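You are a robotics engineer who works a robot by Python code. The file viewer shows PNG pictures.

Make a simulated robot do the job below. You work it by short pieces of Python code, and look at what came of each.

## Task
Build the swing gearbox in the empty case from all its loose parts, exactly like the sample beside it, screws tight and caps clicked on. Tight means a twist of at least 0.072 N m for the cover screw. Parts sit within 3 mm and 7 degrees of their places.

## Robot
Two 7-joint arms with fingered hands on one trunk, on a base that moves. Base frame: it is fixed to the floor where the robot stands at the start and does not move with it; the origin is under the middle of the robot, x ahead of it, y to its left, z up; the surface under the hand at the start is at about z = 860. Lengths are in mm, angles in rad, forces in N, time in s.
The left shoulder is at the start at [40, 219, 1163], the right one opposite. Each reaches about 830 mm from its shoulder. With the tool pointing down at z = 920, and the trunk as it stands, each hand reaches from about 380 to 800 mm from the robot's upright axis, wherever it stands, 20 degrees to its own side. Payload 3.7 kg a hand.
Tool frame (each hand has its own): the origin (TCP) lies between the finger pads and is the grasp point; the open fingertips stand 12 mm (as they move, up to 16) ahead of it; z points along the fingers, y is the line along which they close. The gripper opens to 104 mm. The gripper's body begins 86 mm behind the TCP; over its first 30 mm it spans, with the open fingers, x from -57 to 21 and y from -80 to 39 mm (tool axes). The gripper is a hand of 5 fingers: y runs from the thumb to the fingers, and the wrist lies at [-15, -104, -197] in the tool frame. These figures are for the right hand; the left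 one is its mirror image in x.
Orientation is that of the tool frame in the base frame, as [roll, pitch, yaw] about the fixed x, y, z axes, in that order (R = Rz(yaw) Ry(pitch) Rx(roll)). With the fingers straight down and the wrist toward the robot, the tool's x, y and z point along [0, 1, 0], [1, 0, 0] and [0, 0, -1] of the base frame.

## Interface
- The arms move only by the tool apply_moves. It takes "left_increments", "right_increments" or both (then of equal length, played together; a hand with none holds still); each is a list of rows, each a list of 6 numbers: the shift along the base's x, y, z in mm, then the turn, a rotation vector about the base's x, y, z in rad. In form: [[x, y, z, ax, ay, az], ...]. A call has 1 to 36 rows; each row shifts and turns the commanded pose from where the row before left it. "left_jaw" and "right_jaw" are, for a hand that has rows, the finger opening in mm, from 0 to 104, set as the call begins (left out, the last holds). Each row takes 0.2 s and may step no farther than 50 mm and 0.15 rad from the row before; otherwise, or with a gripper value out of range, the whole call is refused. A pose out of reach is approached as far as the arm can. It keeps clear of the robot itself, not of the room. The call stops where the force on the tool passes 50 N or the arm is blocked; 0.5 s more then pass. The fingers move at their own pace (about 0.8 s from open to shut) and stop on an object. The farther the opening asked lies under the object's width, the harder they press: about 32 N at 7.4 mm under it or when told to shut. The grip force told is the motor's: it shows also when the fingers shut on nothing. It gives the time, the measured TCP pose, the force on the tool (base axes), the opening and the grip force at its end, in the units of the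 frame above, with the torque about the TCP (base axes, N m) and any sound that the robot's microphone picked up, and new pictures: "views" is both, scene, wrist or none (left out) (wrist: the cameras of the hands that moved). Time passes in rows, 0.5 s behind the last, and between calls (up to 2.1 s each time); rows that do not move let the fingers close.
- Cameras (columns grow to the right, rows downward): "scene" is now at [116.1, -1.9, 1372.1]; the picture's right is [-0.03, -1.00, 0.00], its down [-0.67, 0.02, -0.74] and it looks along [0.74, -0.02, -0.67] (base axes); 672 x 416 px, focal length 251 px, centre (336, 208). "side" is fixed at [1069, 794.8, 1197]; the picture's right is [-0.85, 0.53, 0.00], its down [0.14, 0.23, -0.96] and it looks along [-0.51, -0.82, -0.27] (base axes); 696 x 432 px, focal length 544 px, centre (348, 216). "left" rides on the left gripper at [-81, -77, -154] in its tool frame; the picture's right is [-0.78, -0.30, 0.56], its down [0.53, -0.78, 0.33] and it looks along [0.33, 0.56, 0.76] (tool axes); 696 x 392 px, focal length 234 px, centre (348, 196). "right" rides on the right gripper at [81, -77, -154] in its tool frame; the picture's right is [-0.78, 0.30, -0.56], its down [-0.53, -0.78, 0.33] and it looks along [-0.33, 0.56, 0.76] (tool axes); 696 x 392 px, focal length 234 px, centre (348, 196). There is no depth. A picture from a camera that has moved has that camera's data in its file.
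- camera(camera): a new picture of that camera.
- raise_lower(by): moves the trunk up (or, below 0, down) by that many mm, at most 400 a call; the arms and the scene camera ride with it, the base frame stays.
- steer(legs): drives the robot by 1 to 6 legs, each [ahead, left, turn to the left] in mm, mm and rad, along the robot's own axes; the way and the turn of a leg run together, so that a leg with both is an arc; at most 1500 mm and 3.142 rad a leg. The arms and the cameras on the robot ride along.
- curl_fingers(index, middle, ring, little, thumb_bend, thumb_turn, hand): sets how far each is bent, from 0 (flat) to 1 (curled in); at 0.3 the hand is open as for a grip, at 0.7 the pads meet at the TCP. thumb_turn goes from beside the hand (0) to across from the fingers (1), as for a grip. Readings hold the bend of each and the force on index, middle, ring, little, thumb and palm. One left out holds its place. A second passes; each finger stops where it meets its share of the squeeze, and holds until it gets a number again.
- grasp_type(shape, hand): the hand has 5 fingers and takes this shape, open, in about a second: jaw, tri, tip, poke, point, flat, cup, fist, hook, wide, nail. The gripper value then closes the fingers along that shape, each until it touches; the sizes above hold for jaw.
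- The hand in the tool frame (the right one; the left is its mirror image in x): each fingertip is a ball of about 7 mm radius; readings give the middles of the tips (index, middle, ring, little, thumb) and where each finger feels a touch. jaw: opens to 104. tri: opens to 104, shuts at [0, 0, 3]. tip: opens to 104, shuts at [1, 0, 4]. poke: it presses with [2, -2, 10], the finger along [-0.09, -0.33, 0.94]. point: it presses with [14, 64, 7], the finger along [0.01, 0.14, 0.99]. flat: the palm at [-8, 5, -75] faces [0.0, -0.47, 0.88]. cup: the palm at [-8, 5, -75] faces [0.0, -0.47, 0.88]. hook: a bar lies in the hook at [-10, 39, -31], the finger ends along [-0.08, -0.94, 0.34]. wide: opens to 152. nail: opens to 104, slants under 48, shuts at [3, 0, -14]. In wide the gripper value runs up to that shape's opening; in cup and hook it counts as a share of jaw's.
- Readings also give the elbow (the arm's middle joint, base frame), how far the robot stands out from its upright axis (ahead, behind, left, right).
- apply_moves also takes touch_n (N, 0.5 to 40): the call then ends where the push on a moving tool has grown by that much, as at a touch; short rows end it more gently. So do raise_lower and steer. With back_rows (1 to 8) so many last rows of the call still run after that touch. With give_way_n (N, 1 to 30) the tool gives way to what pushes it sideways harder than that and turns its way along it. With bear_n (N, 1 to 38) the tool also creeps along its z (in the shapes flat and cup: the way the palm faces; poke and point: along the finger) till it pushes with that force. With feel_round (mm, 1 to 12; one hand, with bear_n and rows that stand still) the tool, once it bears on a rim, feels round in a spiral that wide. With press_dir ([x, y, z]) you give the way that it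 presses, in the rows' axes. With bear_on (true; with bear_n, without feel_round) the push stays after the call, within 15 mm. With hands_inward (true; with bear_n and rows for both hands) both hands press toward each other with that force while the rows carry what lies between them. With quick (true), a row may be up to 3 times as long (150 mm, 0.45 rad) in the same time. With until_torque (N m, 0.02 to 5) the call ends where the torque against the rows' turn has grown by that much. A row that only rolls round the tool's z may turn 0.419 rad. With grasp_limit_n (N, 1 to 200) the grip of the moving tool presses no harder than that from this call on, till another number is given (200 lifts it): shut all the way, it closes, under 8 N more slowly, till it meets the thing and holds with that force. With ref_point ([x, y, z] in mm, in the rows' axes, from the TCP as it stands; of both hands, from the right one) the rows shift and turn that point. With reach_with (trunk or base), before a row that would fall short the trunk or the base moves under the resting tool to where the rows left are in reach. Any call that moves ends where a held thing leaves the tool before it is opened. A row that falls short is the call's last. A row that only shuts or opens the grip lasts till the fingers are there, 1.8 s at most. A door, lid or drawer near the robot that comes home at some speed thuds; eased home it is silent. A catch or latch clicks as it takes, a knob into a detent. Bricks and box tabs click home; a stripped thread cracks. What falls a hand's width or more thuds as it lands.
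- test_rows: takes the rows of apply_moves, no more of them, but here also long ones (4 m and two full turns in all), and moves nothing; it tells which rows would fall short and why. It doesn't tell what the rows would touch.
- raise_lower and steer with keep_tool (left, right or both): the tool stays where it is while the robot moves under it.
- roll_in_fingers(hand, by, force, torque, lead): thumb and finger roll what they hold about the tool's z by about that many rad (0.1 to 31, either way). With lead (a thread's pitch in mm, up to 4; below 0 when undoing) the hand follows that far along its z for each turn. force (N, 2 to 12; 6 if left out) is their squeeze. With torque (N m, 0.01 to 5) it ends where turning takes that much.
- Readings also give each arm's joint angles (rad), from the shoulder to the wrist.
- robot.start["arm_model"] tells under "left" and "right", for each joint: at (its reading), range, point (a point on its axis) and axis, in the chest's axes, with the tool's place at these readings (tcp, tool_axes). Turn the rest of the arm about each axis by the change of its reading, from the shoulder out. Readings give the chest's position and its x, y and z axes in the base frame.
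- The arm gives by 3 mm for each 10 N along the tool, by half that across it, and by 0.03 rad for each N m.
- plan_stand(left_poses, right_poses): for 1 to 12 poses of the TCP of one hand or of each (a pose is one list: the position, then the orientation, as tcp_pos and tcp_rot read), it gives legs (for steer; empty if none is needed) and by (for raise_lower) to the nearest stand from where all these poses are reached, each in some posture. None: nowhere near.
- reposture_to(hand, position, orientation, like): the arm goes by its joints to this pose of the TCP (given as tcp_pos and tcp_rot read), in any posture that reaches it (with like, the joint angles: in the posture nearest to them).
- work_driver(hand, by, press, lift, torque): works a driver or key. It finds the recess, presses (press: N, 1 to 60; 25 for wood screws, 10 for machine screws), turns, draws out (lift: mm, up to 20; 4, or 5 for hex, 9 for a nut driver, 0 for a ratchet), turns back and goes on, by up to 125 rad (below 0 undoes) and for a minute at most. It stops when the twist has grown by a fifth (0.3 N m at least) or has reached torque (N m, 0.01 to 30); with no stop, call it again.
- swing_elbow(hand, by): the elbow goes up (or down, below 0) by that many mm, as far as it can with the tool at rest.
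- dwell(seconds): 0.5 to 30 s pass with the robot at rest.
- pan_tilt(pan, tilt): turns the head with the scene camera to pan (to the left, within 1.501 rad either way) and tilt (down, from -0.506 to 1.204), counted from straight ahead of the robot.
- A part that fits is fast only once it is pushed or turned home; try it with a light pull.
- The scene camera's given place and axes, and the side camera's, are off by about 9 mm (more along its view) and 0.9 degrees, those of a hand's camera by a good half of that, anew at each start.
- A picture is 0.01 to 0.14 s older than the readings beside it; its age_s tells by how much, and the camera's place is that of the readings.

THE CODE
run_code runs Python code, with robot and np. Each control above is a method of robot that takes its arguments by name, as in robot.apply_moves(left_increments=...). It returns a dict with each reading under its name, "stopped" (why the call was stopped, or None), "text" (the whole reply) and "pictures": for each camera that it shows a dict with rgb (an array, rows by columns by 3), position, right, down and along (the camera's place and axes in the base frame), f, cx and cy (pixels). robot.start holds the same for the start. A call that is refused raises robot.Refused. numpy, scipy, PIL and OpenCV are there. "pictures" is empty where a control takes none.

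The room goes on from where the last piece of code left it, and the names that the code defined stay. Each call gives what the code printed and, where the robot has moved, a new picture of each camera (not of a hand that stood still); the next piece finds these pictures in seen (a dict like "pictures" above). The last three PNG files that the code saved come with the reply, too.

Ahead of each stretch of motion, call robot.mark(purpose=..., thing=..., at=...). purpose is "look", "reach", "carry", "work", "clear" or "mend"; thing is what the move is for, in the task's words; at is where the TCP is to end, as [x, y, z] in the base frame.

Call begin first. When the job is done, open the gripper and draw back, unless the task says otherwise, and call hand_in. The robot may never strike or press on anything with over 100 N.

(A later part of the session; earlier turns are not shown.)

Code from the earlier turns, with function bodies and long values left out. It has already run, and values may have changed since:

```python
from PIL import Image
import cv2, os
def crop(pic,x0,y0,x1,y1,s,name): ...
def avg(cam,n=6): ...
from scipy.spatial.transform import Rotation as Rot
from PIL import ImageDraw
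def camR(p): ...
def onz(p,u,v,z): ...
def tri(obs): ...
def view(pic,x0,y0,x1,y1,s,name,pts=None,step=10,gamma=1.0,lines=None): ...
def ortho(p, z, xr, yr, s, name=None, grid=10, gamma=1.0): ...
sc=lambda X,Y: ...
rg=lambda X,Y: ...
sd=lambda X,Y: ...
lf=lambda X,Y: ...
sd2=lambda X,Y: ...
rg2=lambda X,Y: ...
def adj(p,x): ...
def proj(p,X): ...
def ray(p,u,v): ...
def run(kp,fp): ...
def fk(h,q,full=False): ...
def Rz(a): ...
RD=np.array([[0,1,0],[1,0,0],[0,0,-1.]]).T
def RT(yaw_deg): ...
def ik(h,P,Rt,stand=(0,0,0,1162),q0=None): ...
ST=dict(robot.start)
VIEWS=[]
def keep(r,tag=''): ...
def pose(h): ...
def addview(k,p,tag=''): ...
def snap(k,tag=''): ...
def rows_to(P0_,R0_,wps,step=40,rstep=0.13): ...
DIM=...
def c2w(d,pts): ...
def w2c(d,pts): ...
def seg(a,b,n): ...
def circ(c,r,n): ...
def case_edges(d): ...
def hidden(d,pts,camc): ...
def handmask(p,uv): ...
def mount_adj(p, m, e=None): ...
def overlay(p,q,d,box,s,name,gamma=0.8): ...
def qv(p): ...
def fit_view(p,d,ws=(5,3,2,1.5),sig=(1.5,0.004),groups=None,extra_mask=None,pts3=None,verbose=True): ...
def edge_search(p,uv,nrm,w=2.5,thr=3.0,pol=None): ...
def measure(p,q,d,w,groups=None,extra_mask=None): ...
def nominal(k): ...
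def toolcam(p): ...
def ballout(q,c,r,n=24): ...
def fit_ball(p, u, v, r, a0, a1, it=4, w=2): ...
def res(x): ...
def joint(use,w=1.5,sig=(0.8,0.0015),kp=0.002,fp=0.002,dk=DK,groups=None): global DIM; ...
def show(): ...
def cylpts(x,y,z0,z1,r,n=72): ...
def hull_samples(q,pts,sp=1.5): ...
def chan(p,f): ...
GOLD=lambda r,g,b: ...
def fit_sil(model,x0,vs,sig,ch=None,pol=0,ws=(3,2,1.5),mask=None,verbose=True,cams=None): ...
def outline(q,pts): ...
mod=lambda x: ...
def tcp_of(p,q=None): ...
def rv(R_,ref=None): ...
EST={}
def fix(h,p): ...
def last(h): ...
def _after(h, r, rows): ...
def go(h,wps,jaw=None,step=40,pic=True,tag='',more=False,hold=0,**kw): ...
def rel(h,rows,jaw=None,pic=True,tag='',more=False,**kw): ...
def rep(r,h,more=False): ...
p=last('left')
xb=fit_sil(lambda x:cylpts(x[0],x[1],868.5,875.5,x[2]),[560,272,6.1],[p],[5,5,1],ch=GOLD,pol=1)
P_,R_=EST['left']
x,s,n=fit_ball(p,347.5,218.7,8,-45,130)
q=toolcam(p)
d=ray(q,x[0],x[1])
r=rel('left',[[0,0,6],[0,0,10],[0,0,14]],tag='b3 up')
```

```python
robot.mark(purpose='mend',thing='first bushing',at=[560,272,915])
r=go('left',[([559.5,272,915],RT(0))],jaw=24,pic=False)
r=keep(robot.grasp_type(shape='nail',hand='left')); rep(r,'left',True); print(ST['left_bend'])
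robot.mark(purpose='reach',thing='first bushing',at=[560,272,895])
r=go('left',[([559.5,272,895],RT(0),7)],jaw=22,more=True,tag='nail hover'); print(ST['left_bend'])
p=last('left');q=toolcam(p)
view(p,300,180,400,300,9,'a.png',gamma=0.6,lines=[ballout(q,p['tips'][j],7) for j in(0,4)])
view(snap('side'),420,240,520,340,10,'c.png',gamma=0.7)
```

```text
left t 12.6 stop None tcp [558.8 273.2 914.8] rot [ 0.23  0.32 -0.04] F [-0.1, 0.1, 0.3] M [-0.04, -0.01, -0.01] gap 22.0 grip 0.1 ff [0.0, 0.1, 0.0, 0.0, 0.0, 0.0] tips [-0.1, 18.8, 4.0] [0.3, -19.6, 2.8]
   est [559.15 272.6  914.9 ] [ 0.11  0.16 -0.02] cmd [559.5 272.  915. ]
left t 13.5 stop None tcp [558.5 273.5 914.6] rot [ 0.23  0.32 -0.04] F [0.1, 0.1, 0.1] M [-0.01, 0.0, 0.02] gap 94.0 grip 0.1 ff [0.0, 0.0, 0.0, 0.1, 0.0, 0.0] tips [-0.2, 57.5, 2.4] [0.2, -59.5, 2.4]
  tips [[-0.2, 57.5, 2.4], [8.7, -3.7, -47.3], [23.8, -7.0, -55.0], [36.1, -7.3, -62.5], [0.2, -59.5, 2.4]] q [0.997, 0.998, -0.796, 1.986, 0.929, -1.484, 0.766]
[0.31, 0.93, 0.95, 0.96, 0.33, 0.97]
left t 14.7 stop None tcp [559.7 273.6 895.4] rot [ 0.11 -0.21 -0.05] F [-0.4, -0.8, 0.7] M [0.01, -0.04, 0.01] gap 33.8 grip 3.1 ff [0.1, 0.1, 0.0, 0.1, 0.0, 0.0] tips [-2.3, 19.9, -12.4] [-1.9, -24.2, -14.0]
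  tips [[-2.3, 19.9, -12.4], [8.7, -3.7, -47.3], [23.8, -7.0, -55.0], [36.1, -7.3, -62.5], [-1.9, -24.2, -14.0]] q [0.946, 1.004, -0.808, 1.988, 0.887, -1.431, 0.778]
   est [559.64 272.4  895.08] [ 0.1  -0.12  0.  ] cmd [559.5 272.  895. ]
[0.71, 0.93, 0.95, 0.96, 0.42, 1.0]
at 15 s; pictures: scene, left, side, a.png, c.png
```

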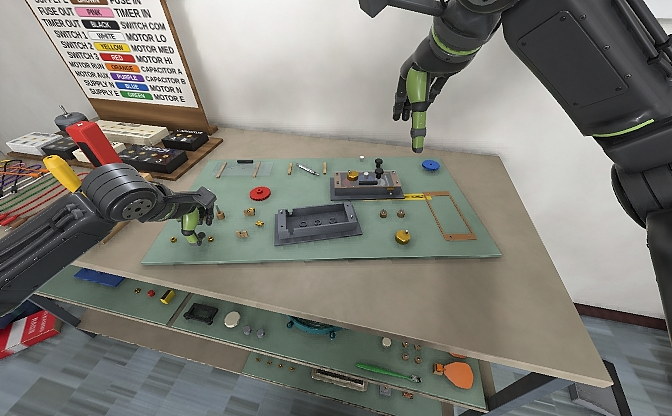

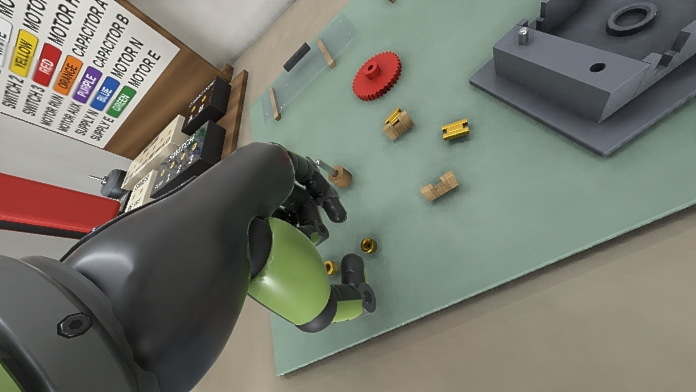

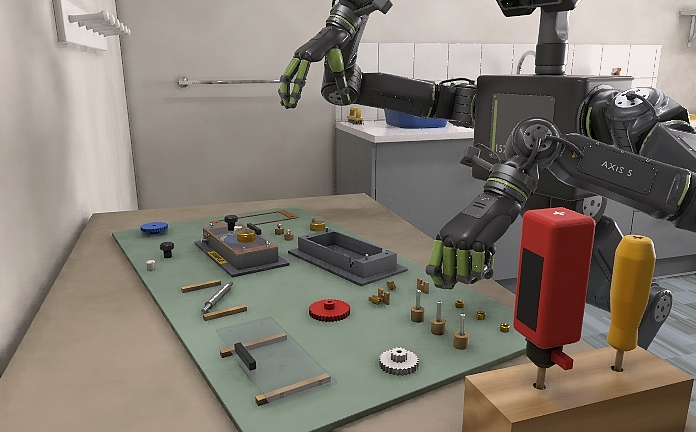

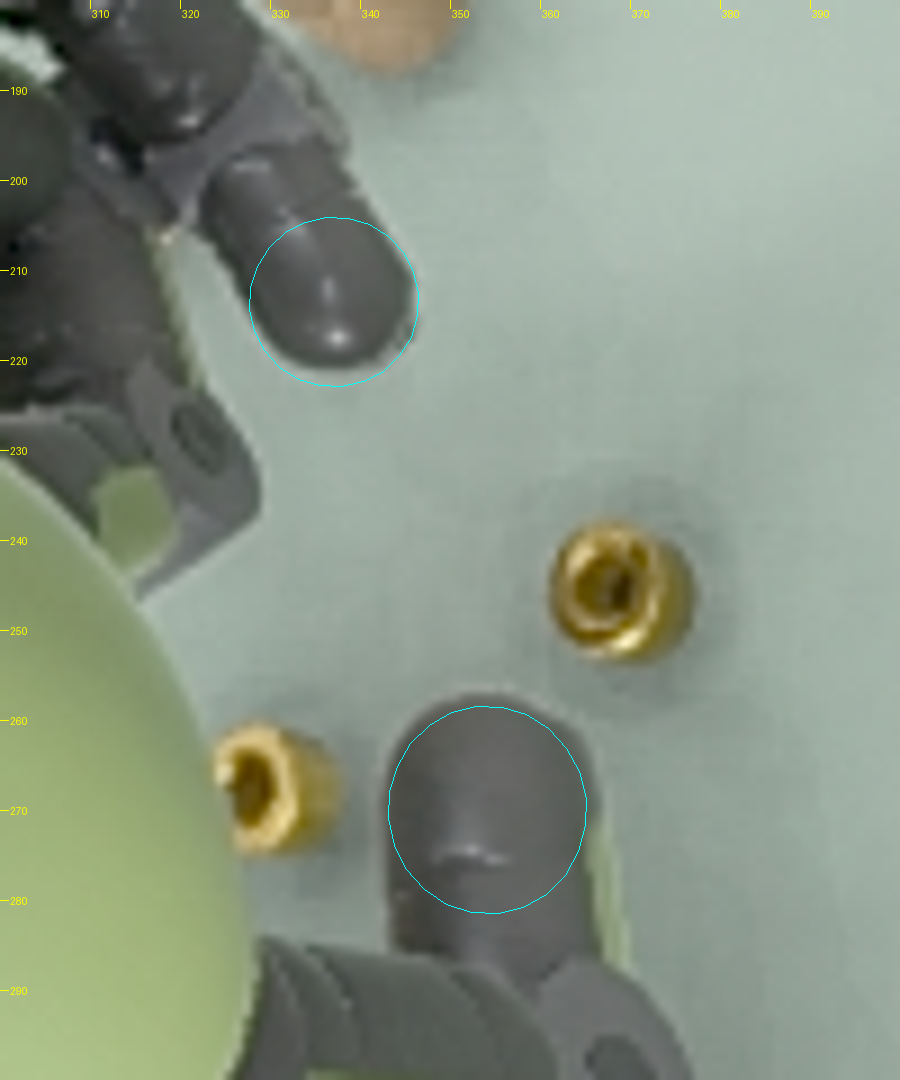

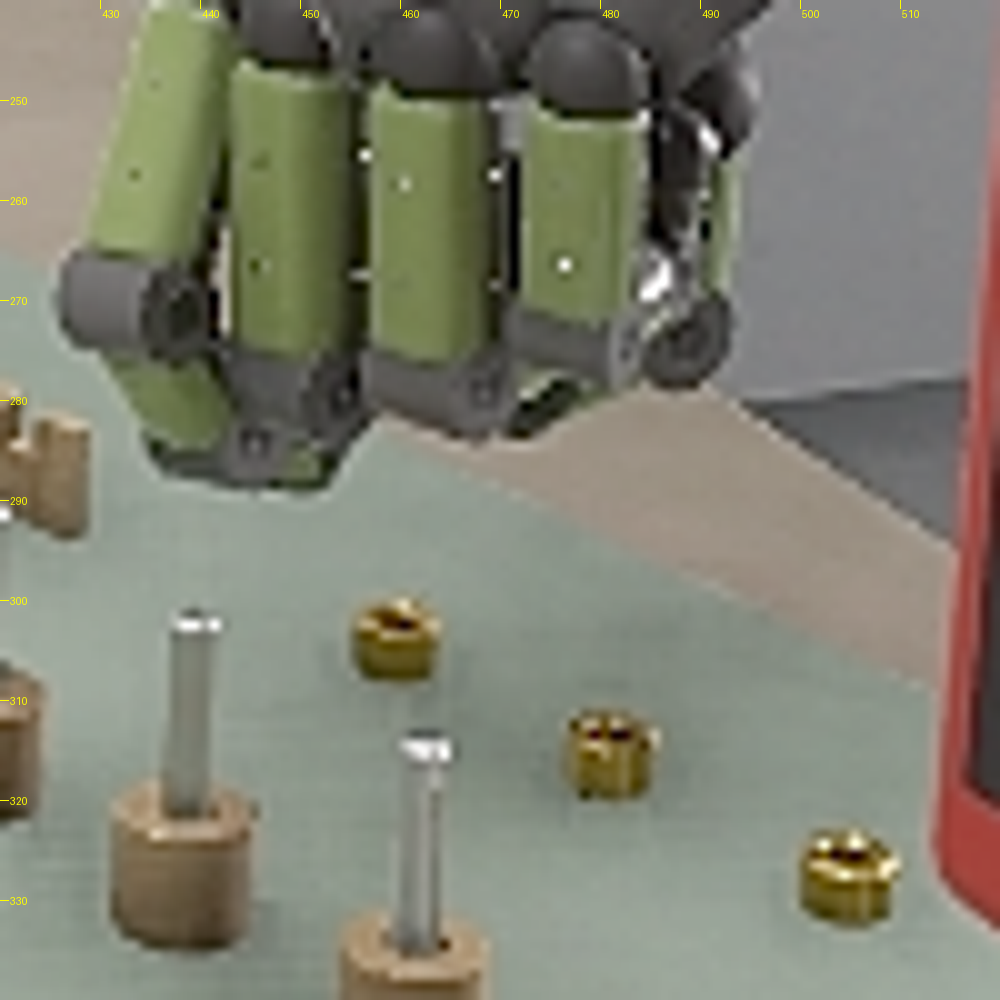

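```python
pL=last('left'); pS=last('side'); fit_view(pL,DIM,sig=(0.8,0.0015)); fix('left',pL)
P_,R_=EST['left']
def in_tool(q,P_,R_):
    q=dict(q); q['position']=R_.T@(q['position']-P_); q['right'],q['down'],q['along']=camR(q)@R_; return q
def planeview(p,q,x0,yr,zr,s,name,gamma=0.6):
    H=int((zr[1]-zr[0])*s);W=int((yr[1]-yr[0])*s)
    Y,Z=np.meshgrid(yr[0]+(np.arange(W)+.5)/s,zr[0]+(np.arange(H)+.5)/s)
    uv=proj(q,np.c_[np.full(Y.size,x0),Y.ravel(),Z.ravel()])-0.5
    im=(255*(np.asarray(p['rgb'],np.float32)/255)**gamma).astype(np.float32)
    o=cv2.remap(im,uv[:,0].reshape(H,W).astype(np.float32),uv[:,1].reshape(H,W).astype(np.float32),cv2.INTER_CUBIC)
    c=Image.fromarray(np.clip(o,0,255).astype(np.uint8)); d=ImageDraw.Draw(c)
    for y in range(yr[0],yr[1],10): d.line([((y-yr[0])*s,0),((y-yr[0])*s,H)],fill=(120,120,0)); d.text(((y-yr[0])*s+2,2),str(y),fill=(255,255,0))
    for z in range(zr[0],zr[1],10): d.line([(0,(z-zr[0])*s),(W,(z-zr[0])*s)],fill=(120,120,0)); d.text((2,(z-zr[0])*s),str(z),fill=(255,255,0))
    c.save(name)
view(pL,230,130,400,345,5.5,'a.png',gamma=0.55)
planeview(pS,in_tool(qv(pS),P_,R_),0,(-80,80),(-90,20),8,'b.png')
pC=snap('scene'); view(pC,160,180,240,255,14,'c.png',gamma=0.7)
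```

```text
view 14 left n 100 med 0.15 e [-1.45  1.17  0.24] [-0.04 -0.04 -0.86]
fix left [558.39 272.83 895.1 ] [ 0.2 -0.2 -0. ]
at 15 s; pictures: a.png, b.png, c.png
```

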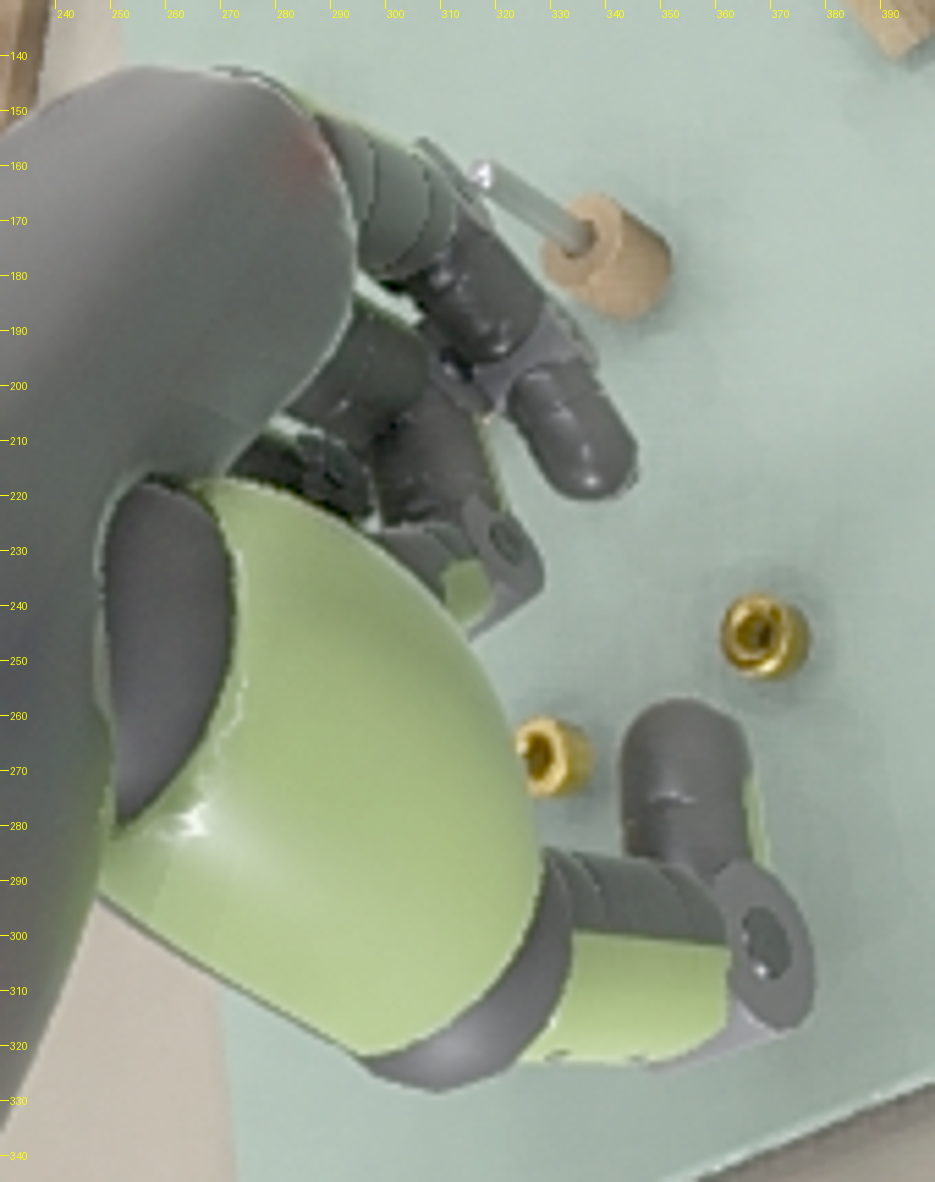

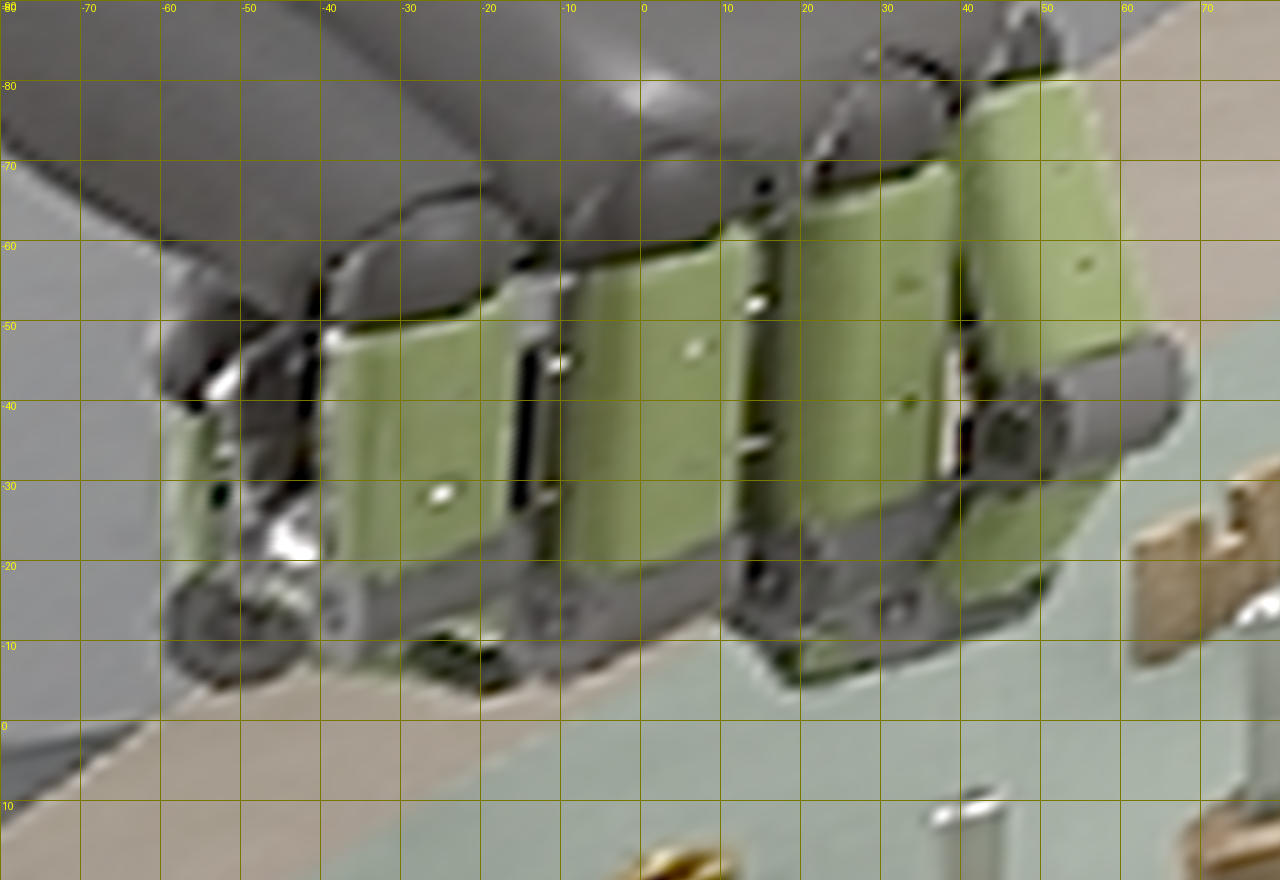

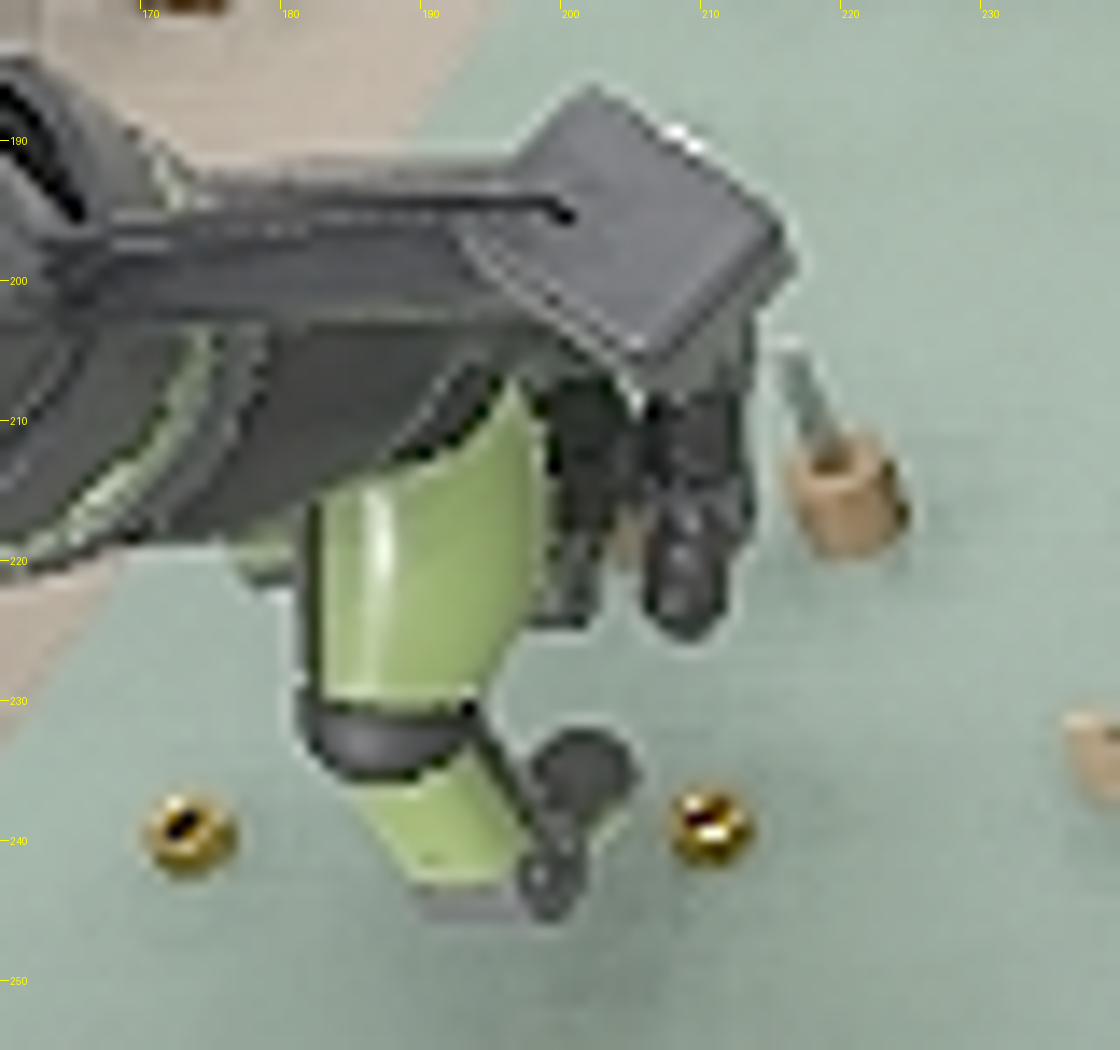

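```python
xb=fit_sil(lambda x:cylpts(x[0],x[1],868.5,875.5,x[2]),[560,272,6.1],[pL],[5,5,1],ch=GOLD,pol=1)
X=onz(qv(pL),367.4,245.4,876); print(X)
robot.mark(purpose='mend',thing='first bushing',at=[560,272,881])
r=keep(robot.grasp_type(shape='tip',hand='left'))
r=go('left',[([X[0]+0.5,X[1]+0.3,888],RT(0),1.5)],jaw=20,grasp_limit_n=20,tag='tip hover')
p=last('left');q=toolcam(p)
view(p,310,190,400,300,10,'a.png',gamma=0.6,lines=[ballout(q,p['tips'][j],7) for j in(0,4)])
```

```text
[558.6  271.29   5.67] n 37 med px 0.1
[557.91 270.83 876.  ]
left t 17.6 stop None tcp [558.9 271.8 887.8] rot [-0.4  -0.15 -0.1 ] F [0.6, 0.4, 0.0] M [-0.01, 0.01, 0.01] gap 24.8 grip 12.8 ff [0.1, 0.0, 0.1, 0.0, 0.1, 0.0] tips [-1.4, 9.6, 2.3] [-0.8, -17.9, 1.0]
   est [558.31 271.51 887.99] [-0.22 -0.02 -0.05] cmd [558.41 271.13 888.  ]
at 18 s; pictures: scene, left, side, a.png
```

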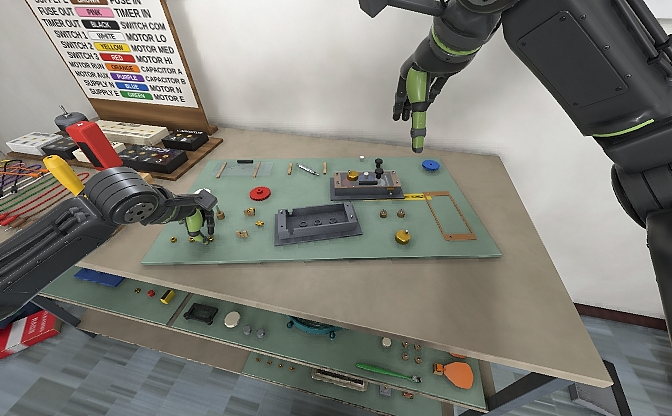

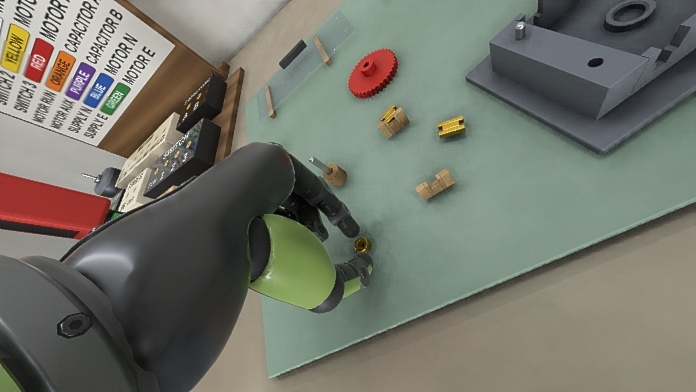

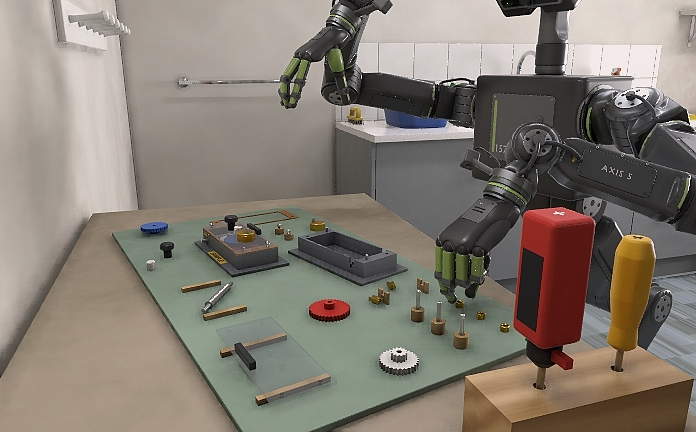

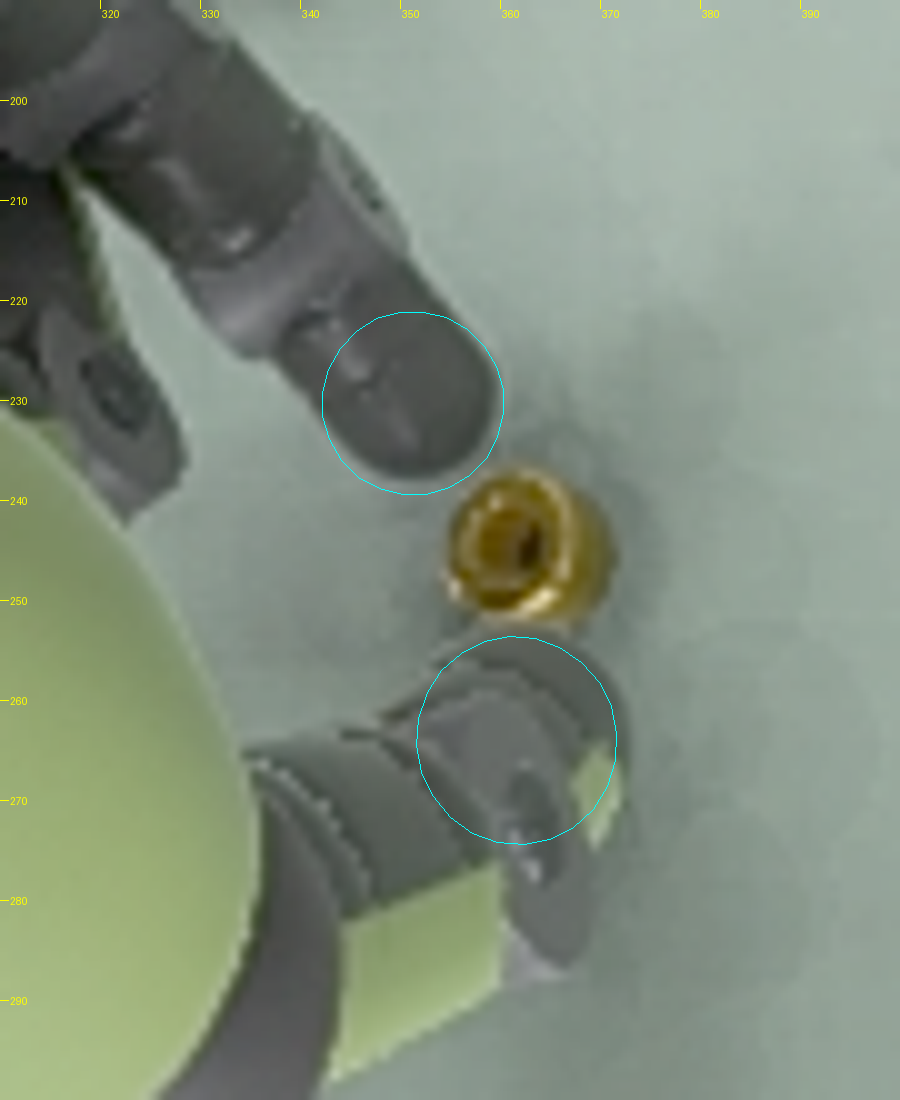

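```python
r=keep(robot.dwell(seconds=0.5)); rep(r,'left'); print(ST['left_bend'])
p=snap('left');q=toolcam(p)
view(p,310,190,400,300,10,'a.png',gamma=0.6,lines=[ballout(q,p['tips'][j],7) for j in(0,4)])
```

```text
left t 18.1 stop None tcp [558.9 271.7 887.9] rot [-0.4  -0.09 -0.05] F [0.4, -0.4, -0.2] M [-0.02, -0.02, -0.03] gap 15.9 grip 0.1 ff [0.0, 0.1, 0.0, 0.0, 0.0, 0.1] tips [-0.5, 15.6, 4.2] [-0.2, -16.8, 3.2]
  extra {'left_mean force': [-0.06, 0.11, 0.1], 'right_mean force': [0.17, 0.11, 0.39]}
[0.63, 0.93, 0.95, 0.96, 0.63, 1.0]
at 18 s; pictures: scene, left, side, a.png
```

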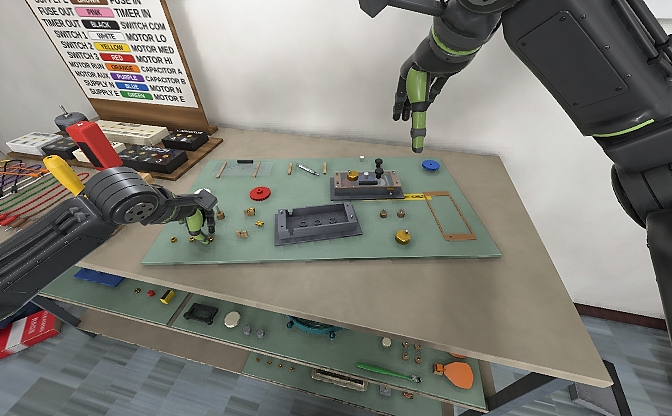

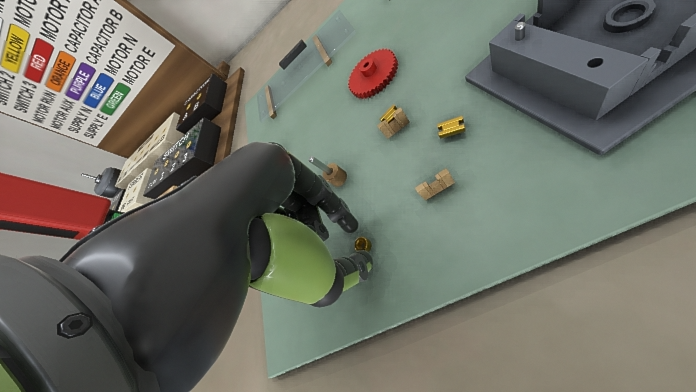

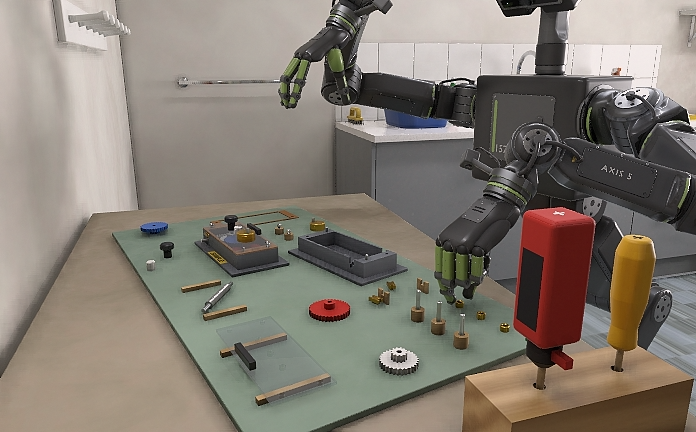

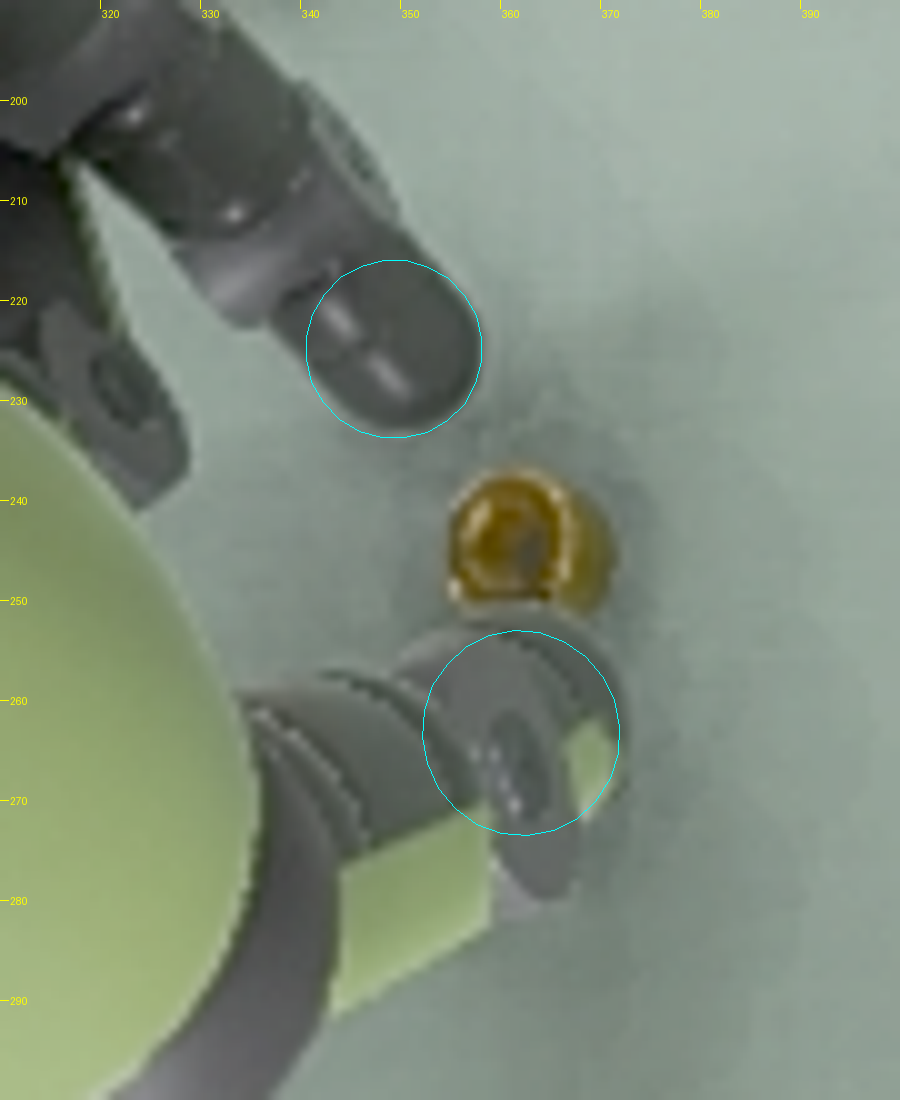

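```python
fit_view(p,DIM,sig=(0.8,0.0015)); fix('left',p); P_,R_=EST['left']
X=onz(qv(p),360.8,244.6,876.5); t=R_.T@(X-P_); print(X,t)
d=R_@np.array([t[0]+0.3,t[1]-0.0,0]); print(d)
robot.mark(purpose='reach',thing='first bushing',at=[558,271,881])
r=rel('left',[[d[0],d[1],-3],[0,0,-2.5],[0,0,-1.6],[0,0,0],[0,0,0]],tag='b3 down2')
view(last('left'),310,190,400,300,10,'a.png',gamma=0.6)
```

```text
view 18 left n 99 med 0.17 e [ 0.28 -0.56  0.8 ] [-0.15 -1.07  0.37]
fix left [558.03 271.13 889.09] [-0.34  0.01 -0.07]
[558.07 271.15 876.5 ] [ 0.09  0.04 12.59]
[ 0.04  0.39 -0.  ]
left t 20.0 stop None tcp [559.1 272.1 881.8] rot [-0.4  -0.09 -0.05] F [0.0, 0.3, 2.2] M [-0.05, 0.04, 0.0] gap 21.8 grip 0.1 ff [0.0, 0.1, 0.0, 0.1, 2.4, 0.0] tips [0.3, 17.5, 4.4] [-0.2, -16.8, 3.2]
  extra {'left_mean force': [0.03, 0.06, 1.39], 'left_touch': [None, None, None, None, [-3.7, -20.0, 11.7]], 'right_mean force': [-0.2, 0.07, 0.21]}
   est [558.3  271.53 881.99] [-0.38 -0.03 -0.05] cmd [558.07 271.52 881.99]
at 20 s; pictures: scene, left, side, a.png
```

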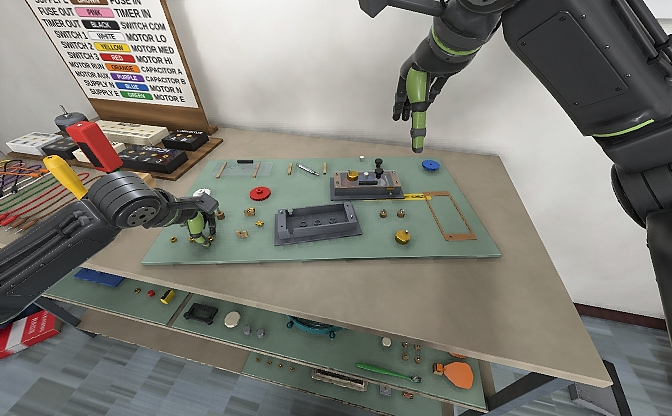

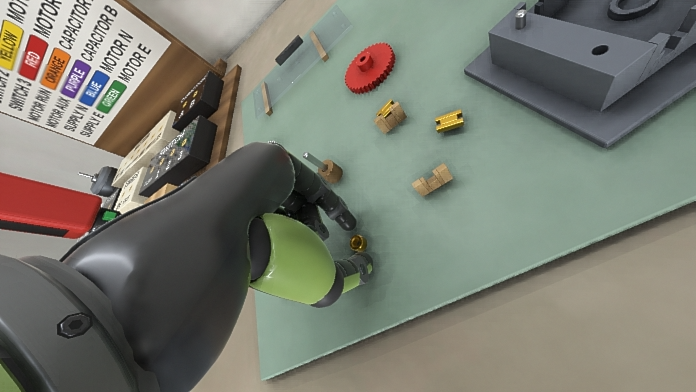

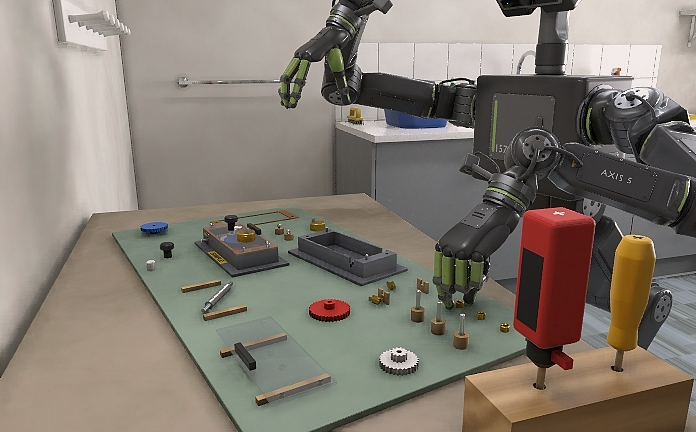

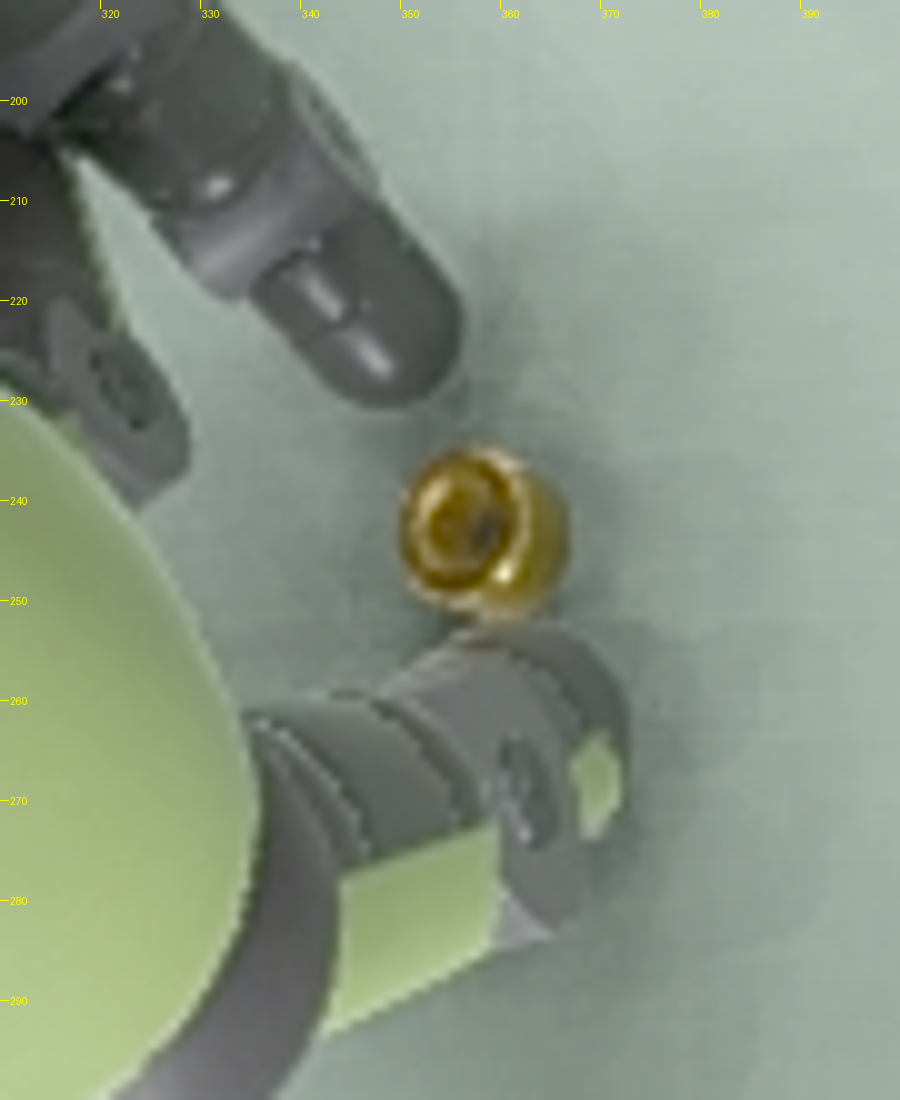

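```python
r=rel('left',[[0,0,-0.4]]+[[0,0,0]]*5,jaw=0,grasp_limit_n=3,tag='b3 shut2')
view(last('left'),310,190,400,300,10,'a.png',gamma=0.6)
view(snap('side'),430,270,490,320,16,'c.png',gamma=0.7)
```

```text
left t 21.7 stop None tcp [559.3 271.9 882.3] rot [-0.29 -0.21 -0.16] F [0.6, 0.8, 5.0] M [0.0, -0.06, 0.0] gap 4.8 grip 3.3 ff [6.7, 0.0, 0.0, 0.0, 4.5, 0.1] tips [-1.4, 10.1, 3.5] [0.1, -12.2, 3.3]
  extra {'left_mean force': [0.44, 0.34, 3.49], 'left_touch': [[-1.5, 8.4, 7.5], None, None, None, [-0.4, -5.7, 6.1]], 'right_mean force': [0.21, 0.31, -0.17]}
   est [558.79 271.01 881.63] [-0.36 -0.11 -0.06] cmd [558.3  271.53 881.59]
at 22 s; pictures: scene, left, side, a.png, c.png
```

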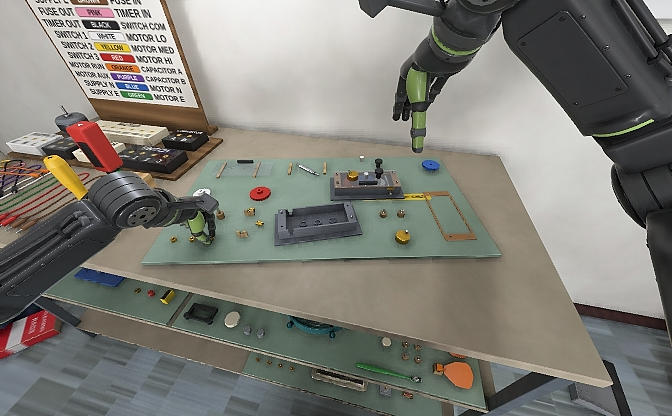

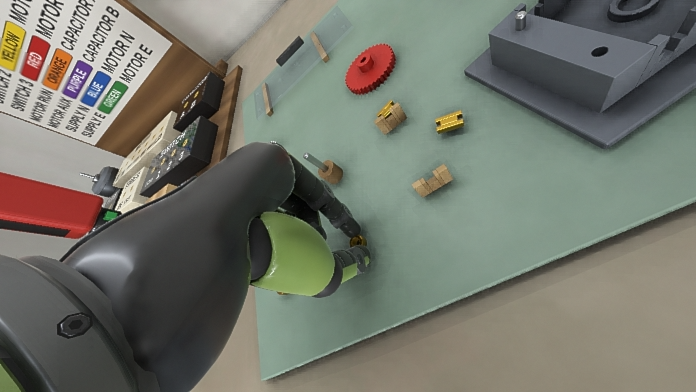

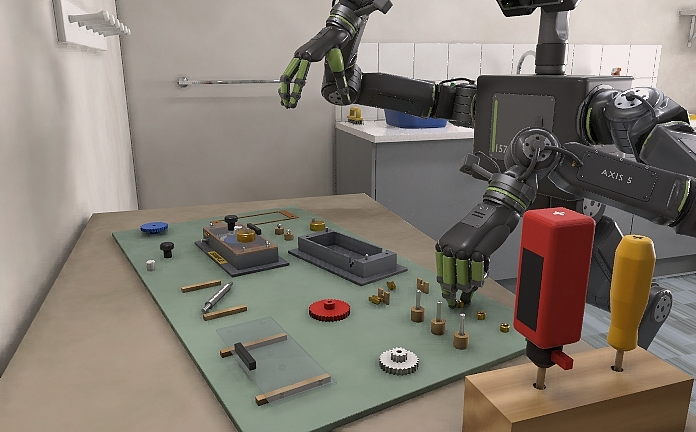

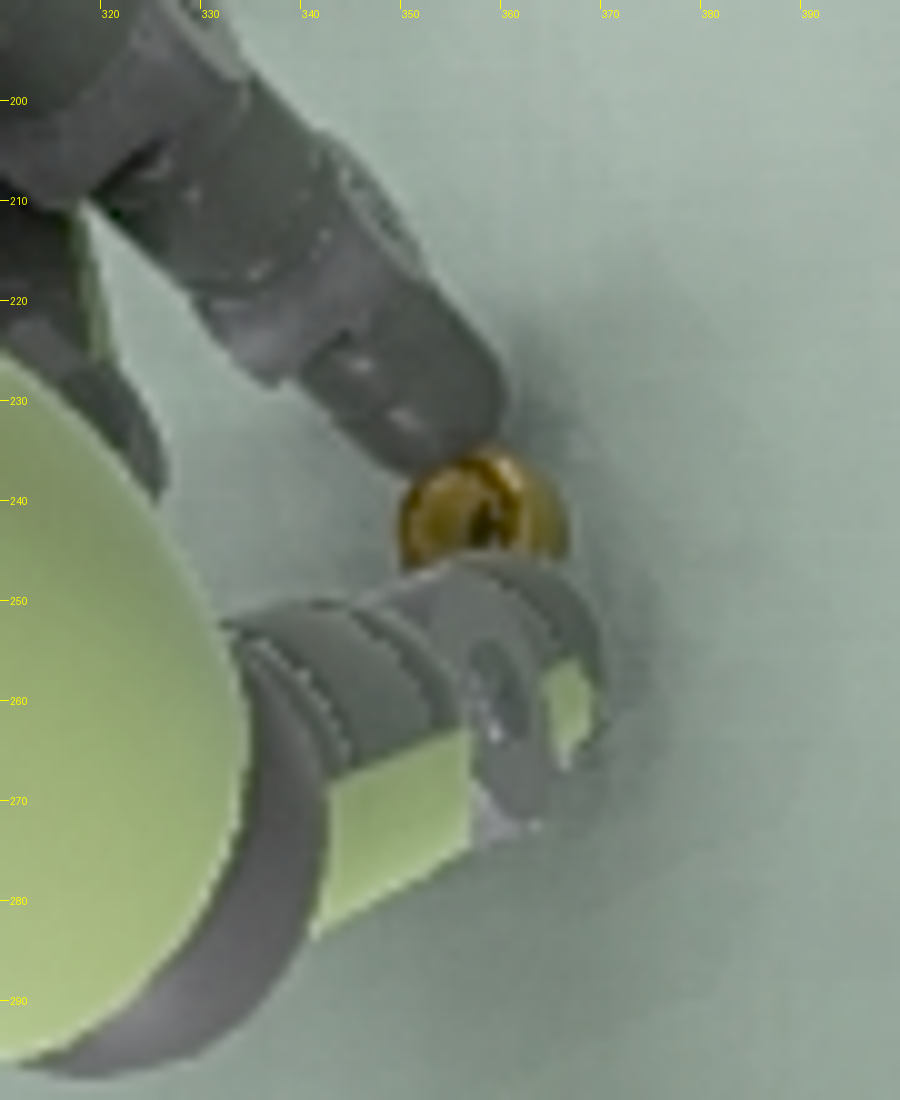

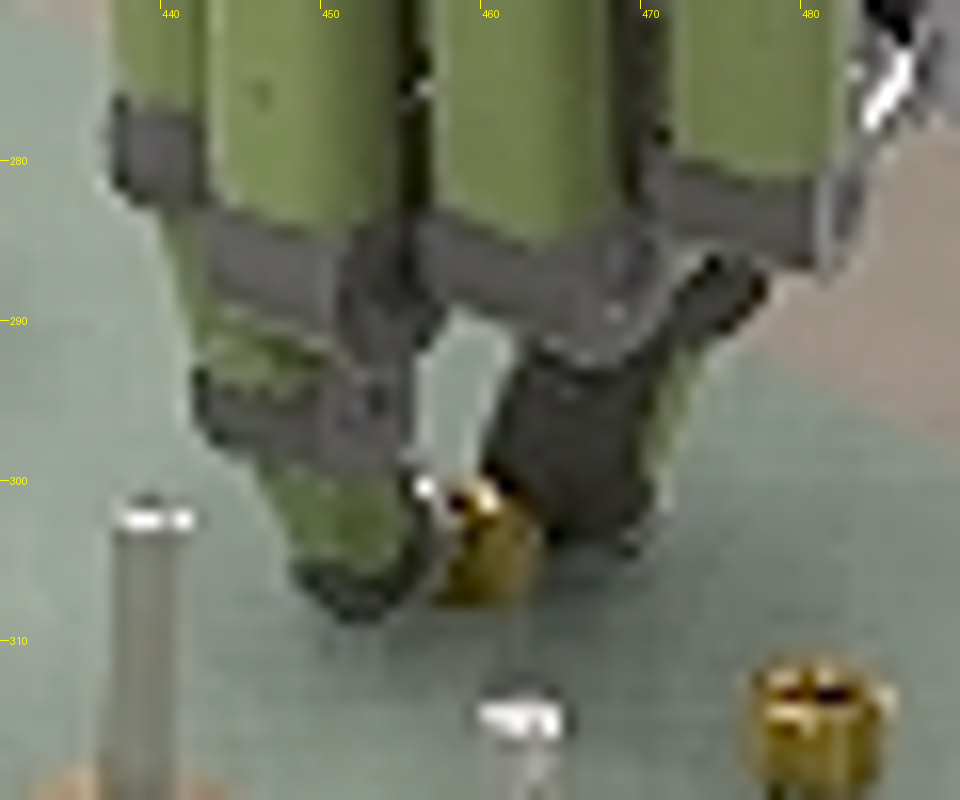

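```python
robot.mark(purpose='carry',thing='first bushing',at=[559,271,887])
r=rel('left',[[0,0,1.5],[0,0,1.5],[0,0,2],[0,0,0],[0,0,0],[0,0,0]],tag='b3 lift2')
view(last('left'),310,190,400,300,10,'a.png',gamma=0.6)
view(snap('side'),430,270,490,320,16,'c.png',gamma=0.7)
```

```text
left t 23.0 stop None tcp [559.8 271.9 886.3] rot [-0.29 -0.09 -0.22] F [0.1, 0.2, 1.0] M [-0.02, -0.01, 0.02] gap 4.1 grip 2.5 ff [1.8, 0.1, 0.0, 0.0, 2.0, 0.0] tips [-0.8, 6.0, 2.6] [-1.1, -8.0, 2.7]
  extra {'left_mean force': [-0.04, 0.25, 1.99], 'left_touch': [[-1.5, 2.4, 7.5], None, None, None, [-0.3, -6.1, 8.8]], 'right_mean force': [-0.08, 0.15, -0.13]}
   est [559.31 271.09 886.62] [-0.35 -0.07 -0.1 ] cmd [558.79 271.01 886.63]
at 23 s; pictures: scene, left, side, a.png, c.png
```

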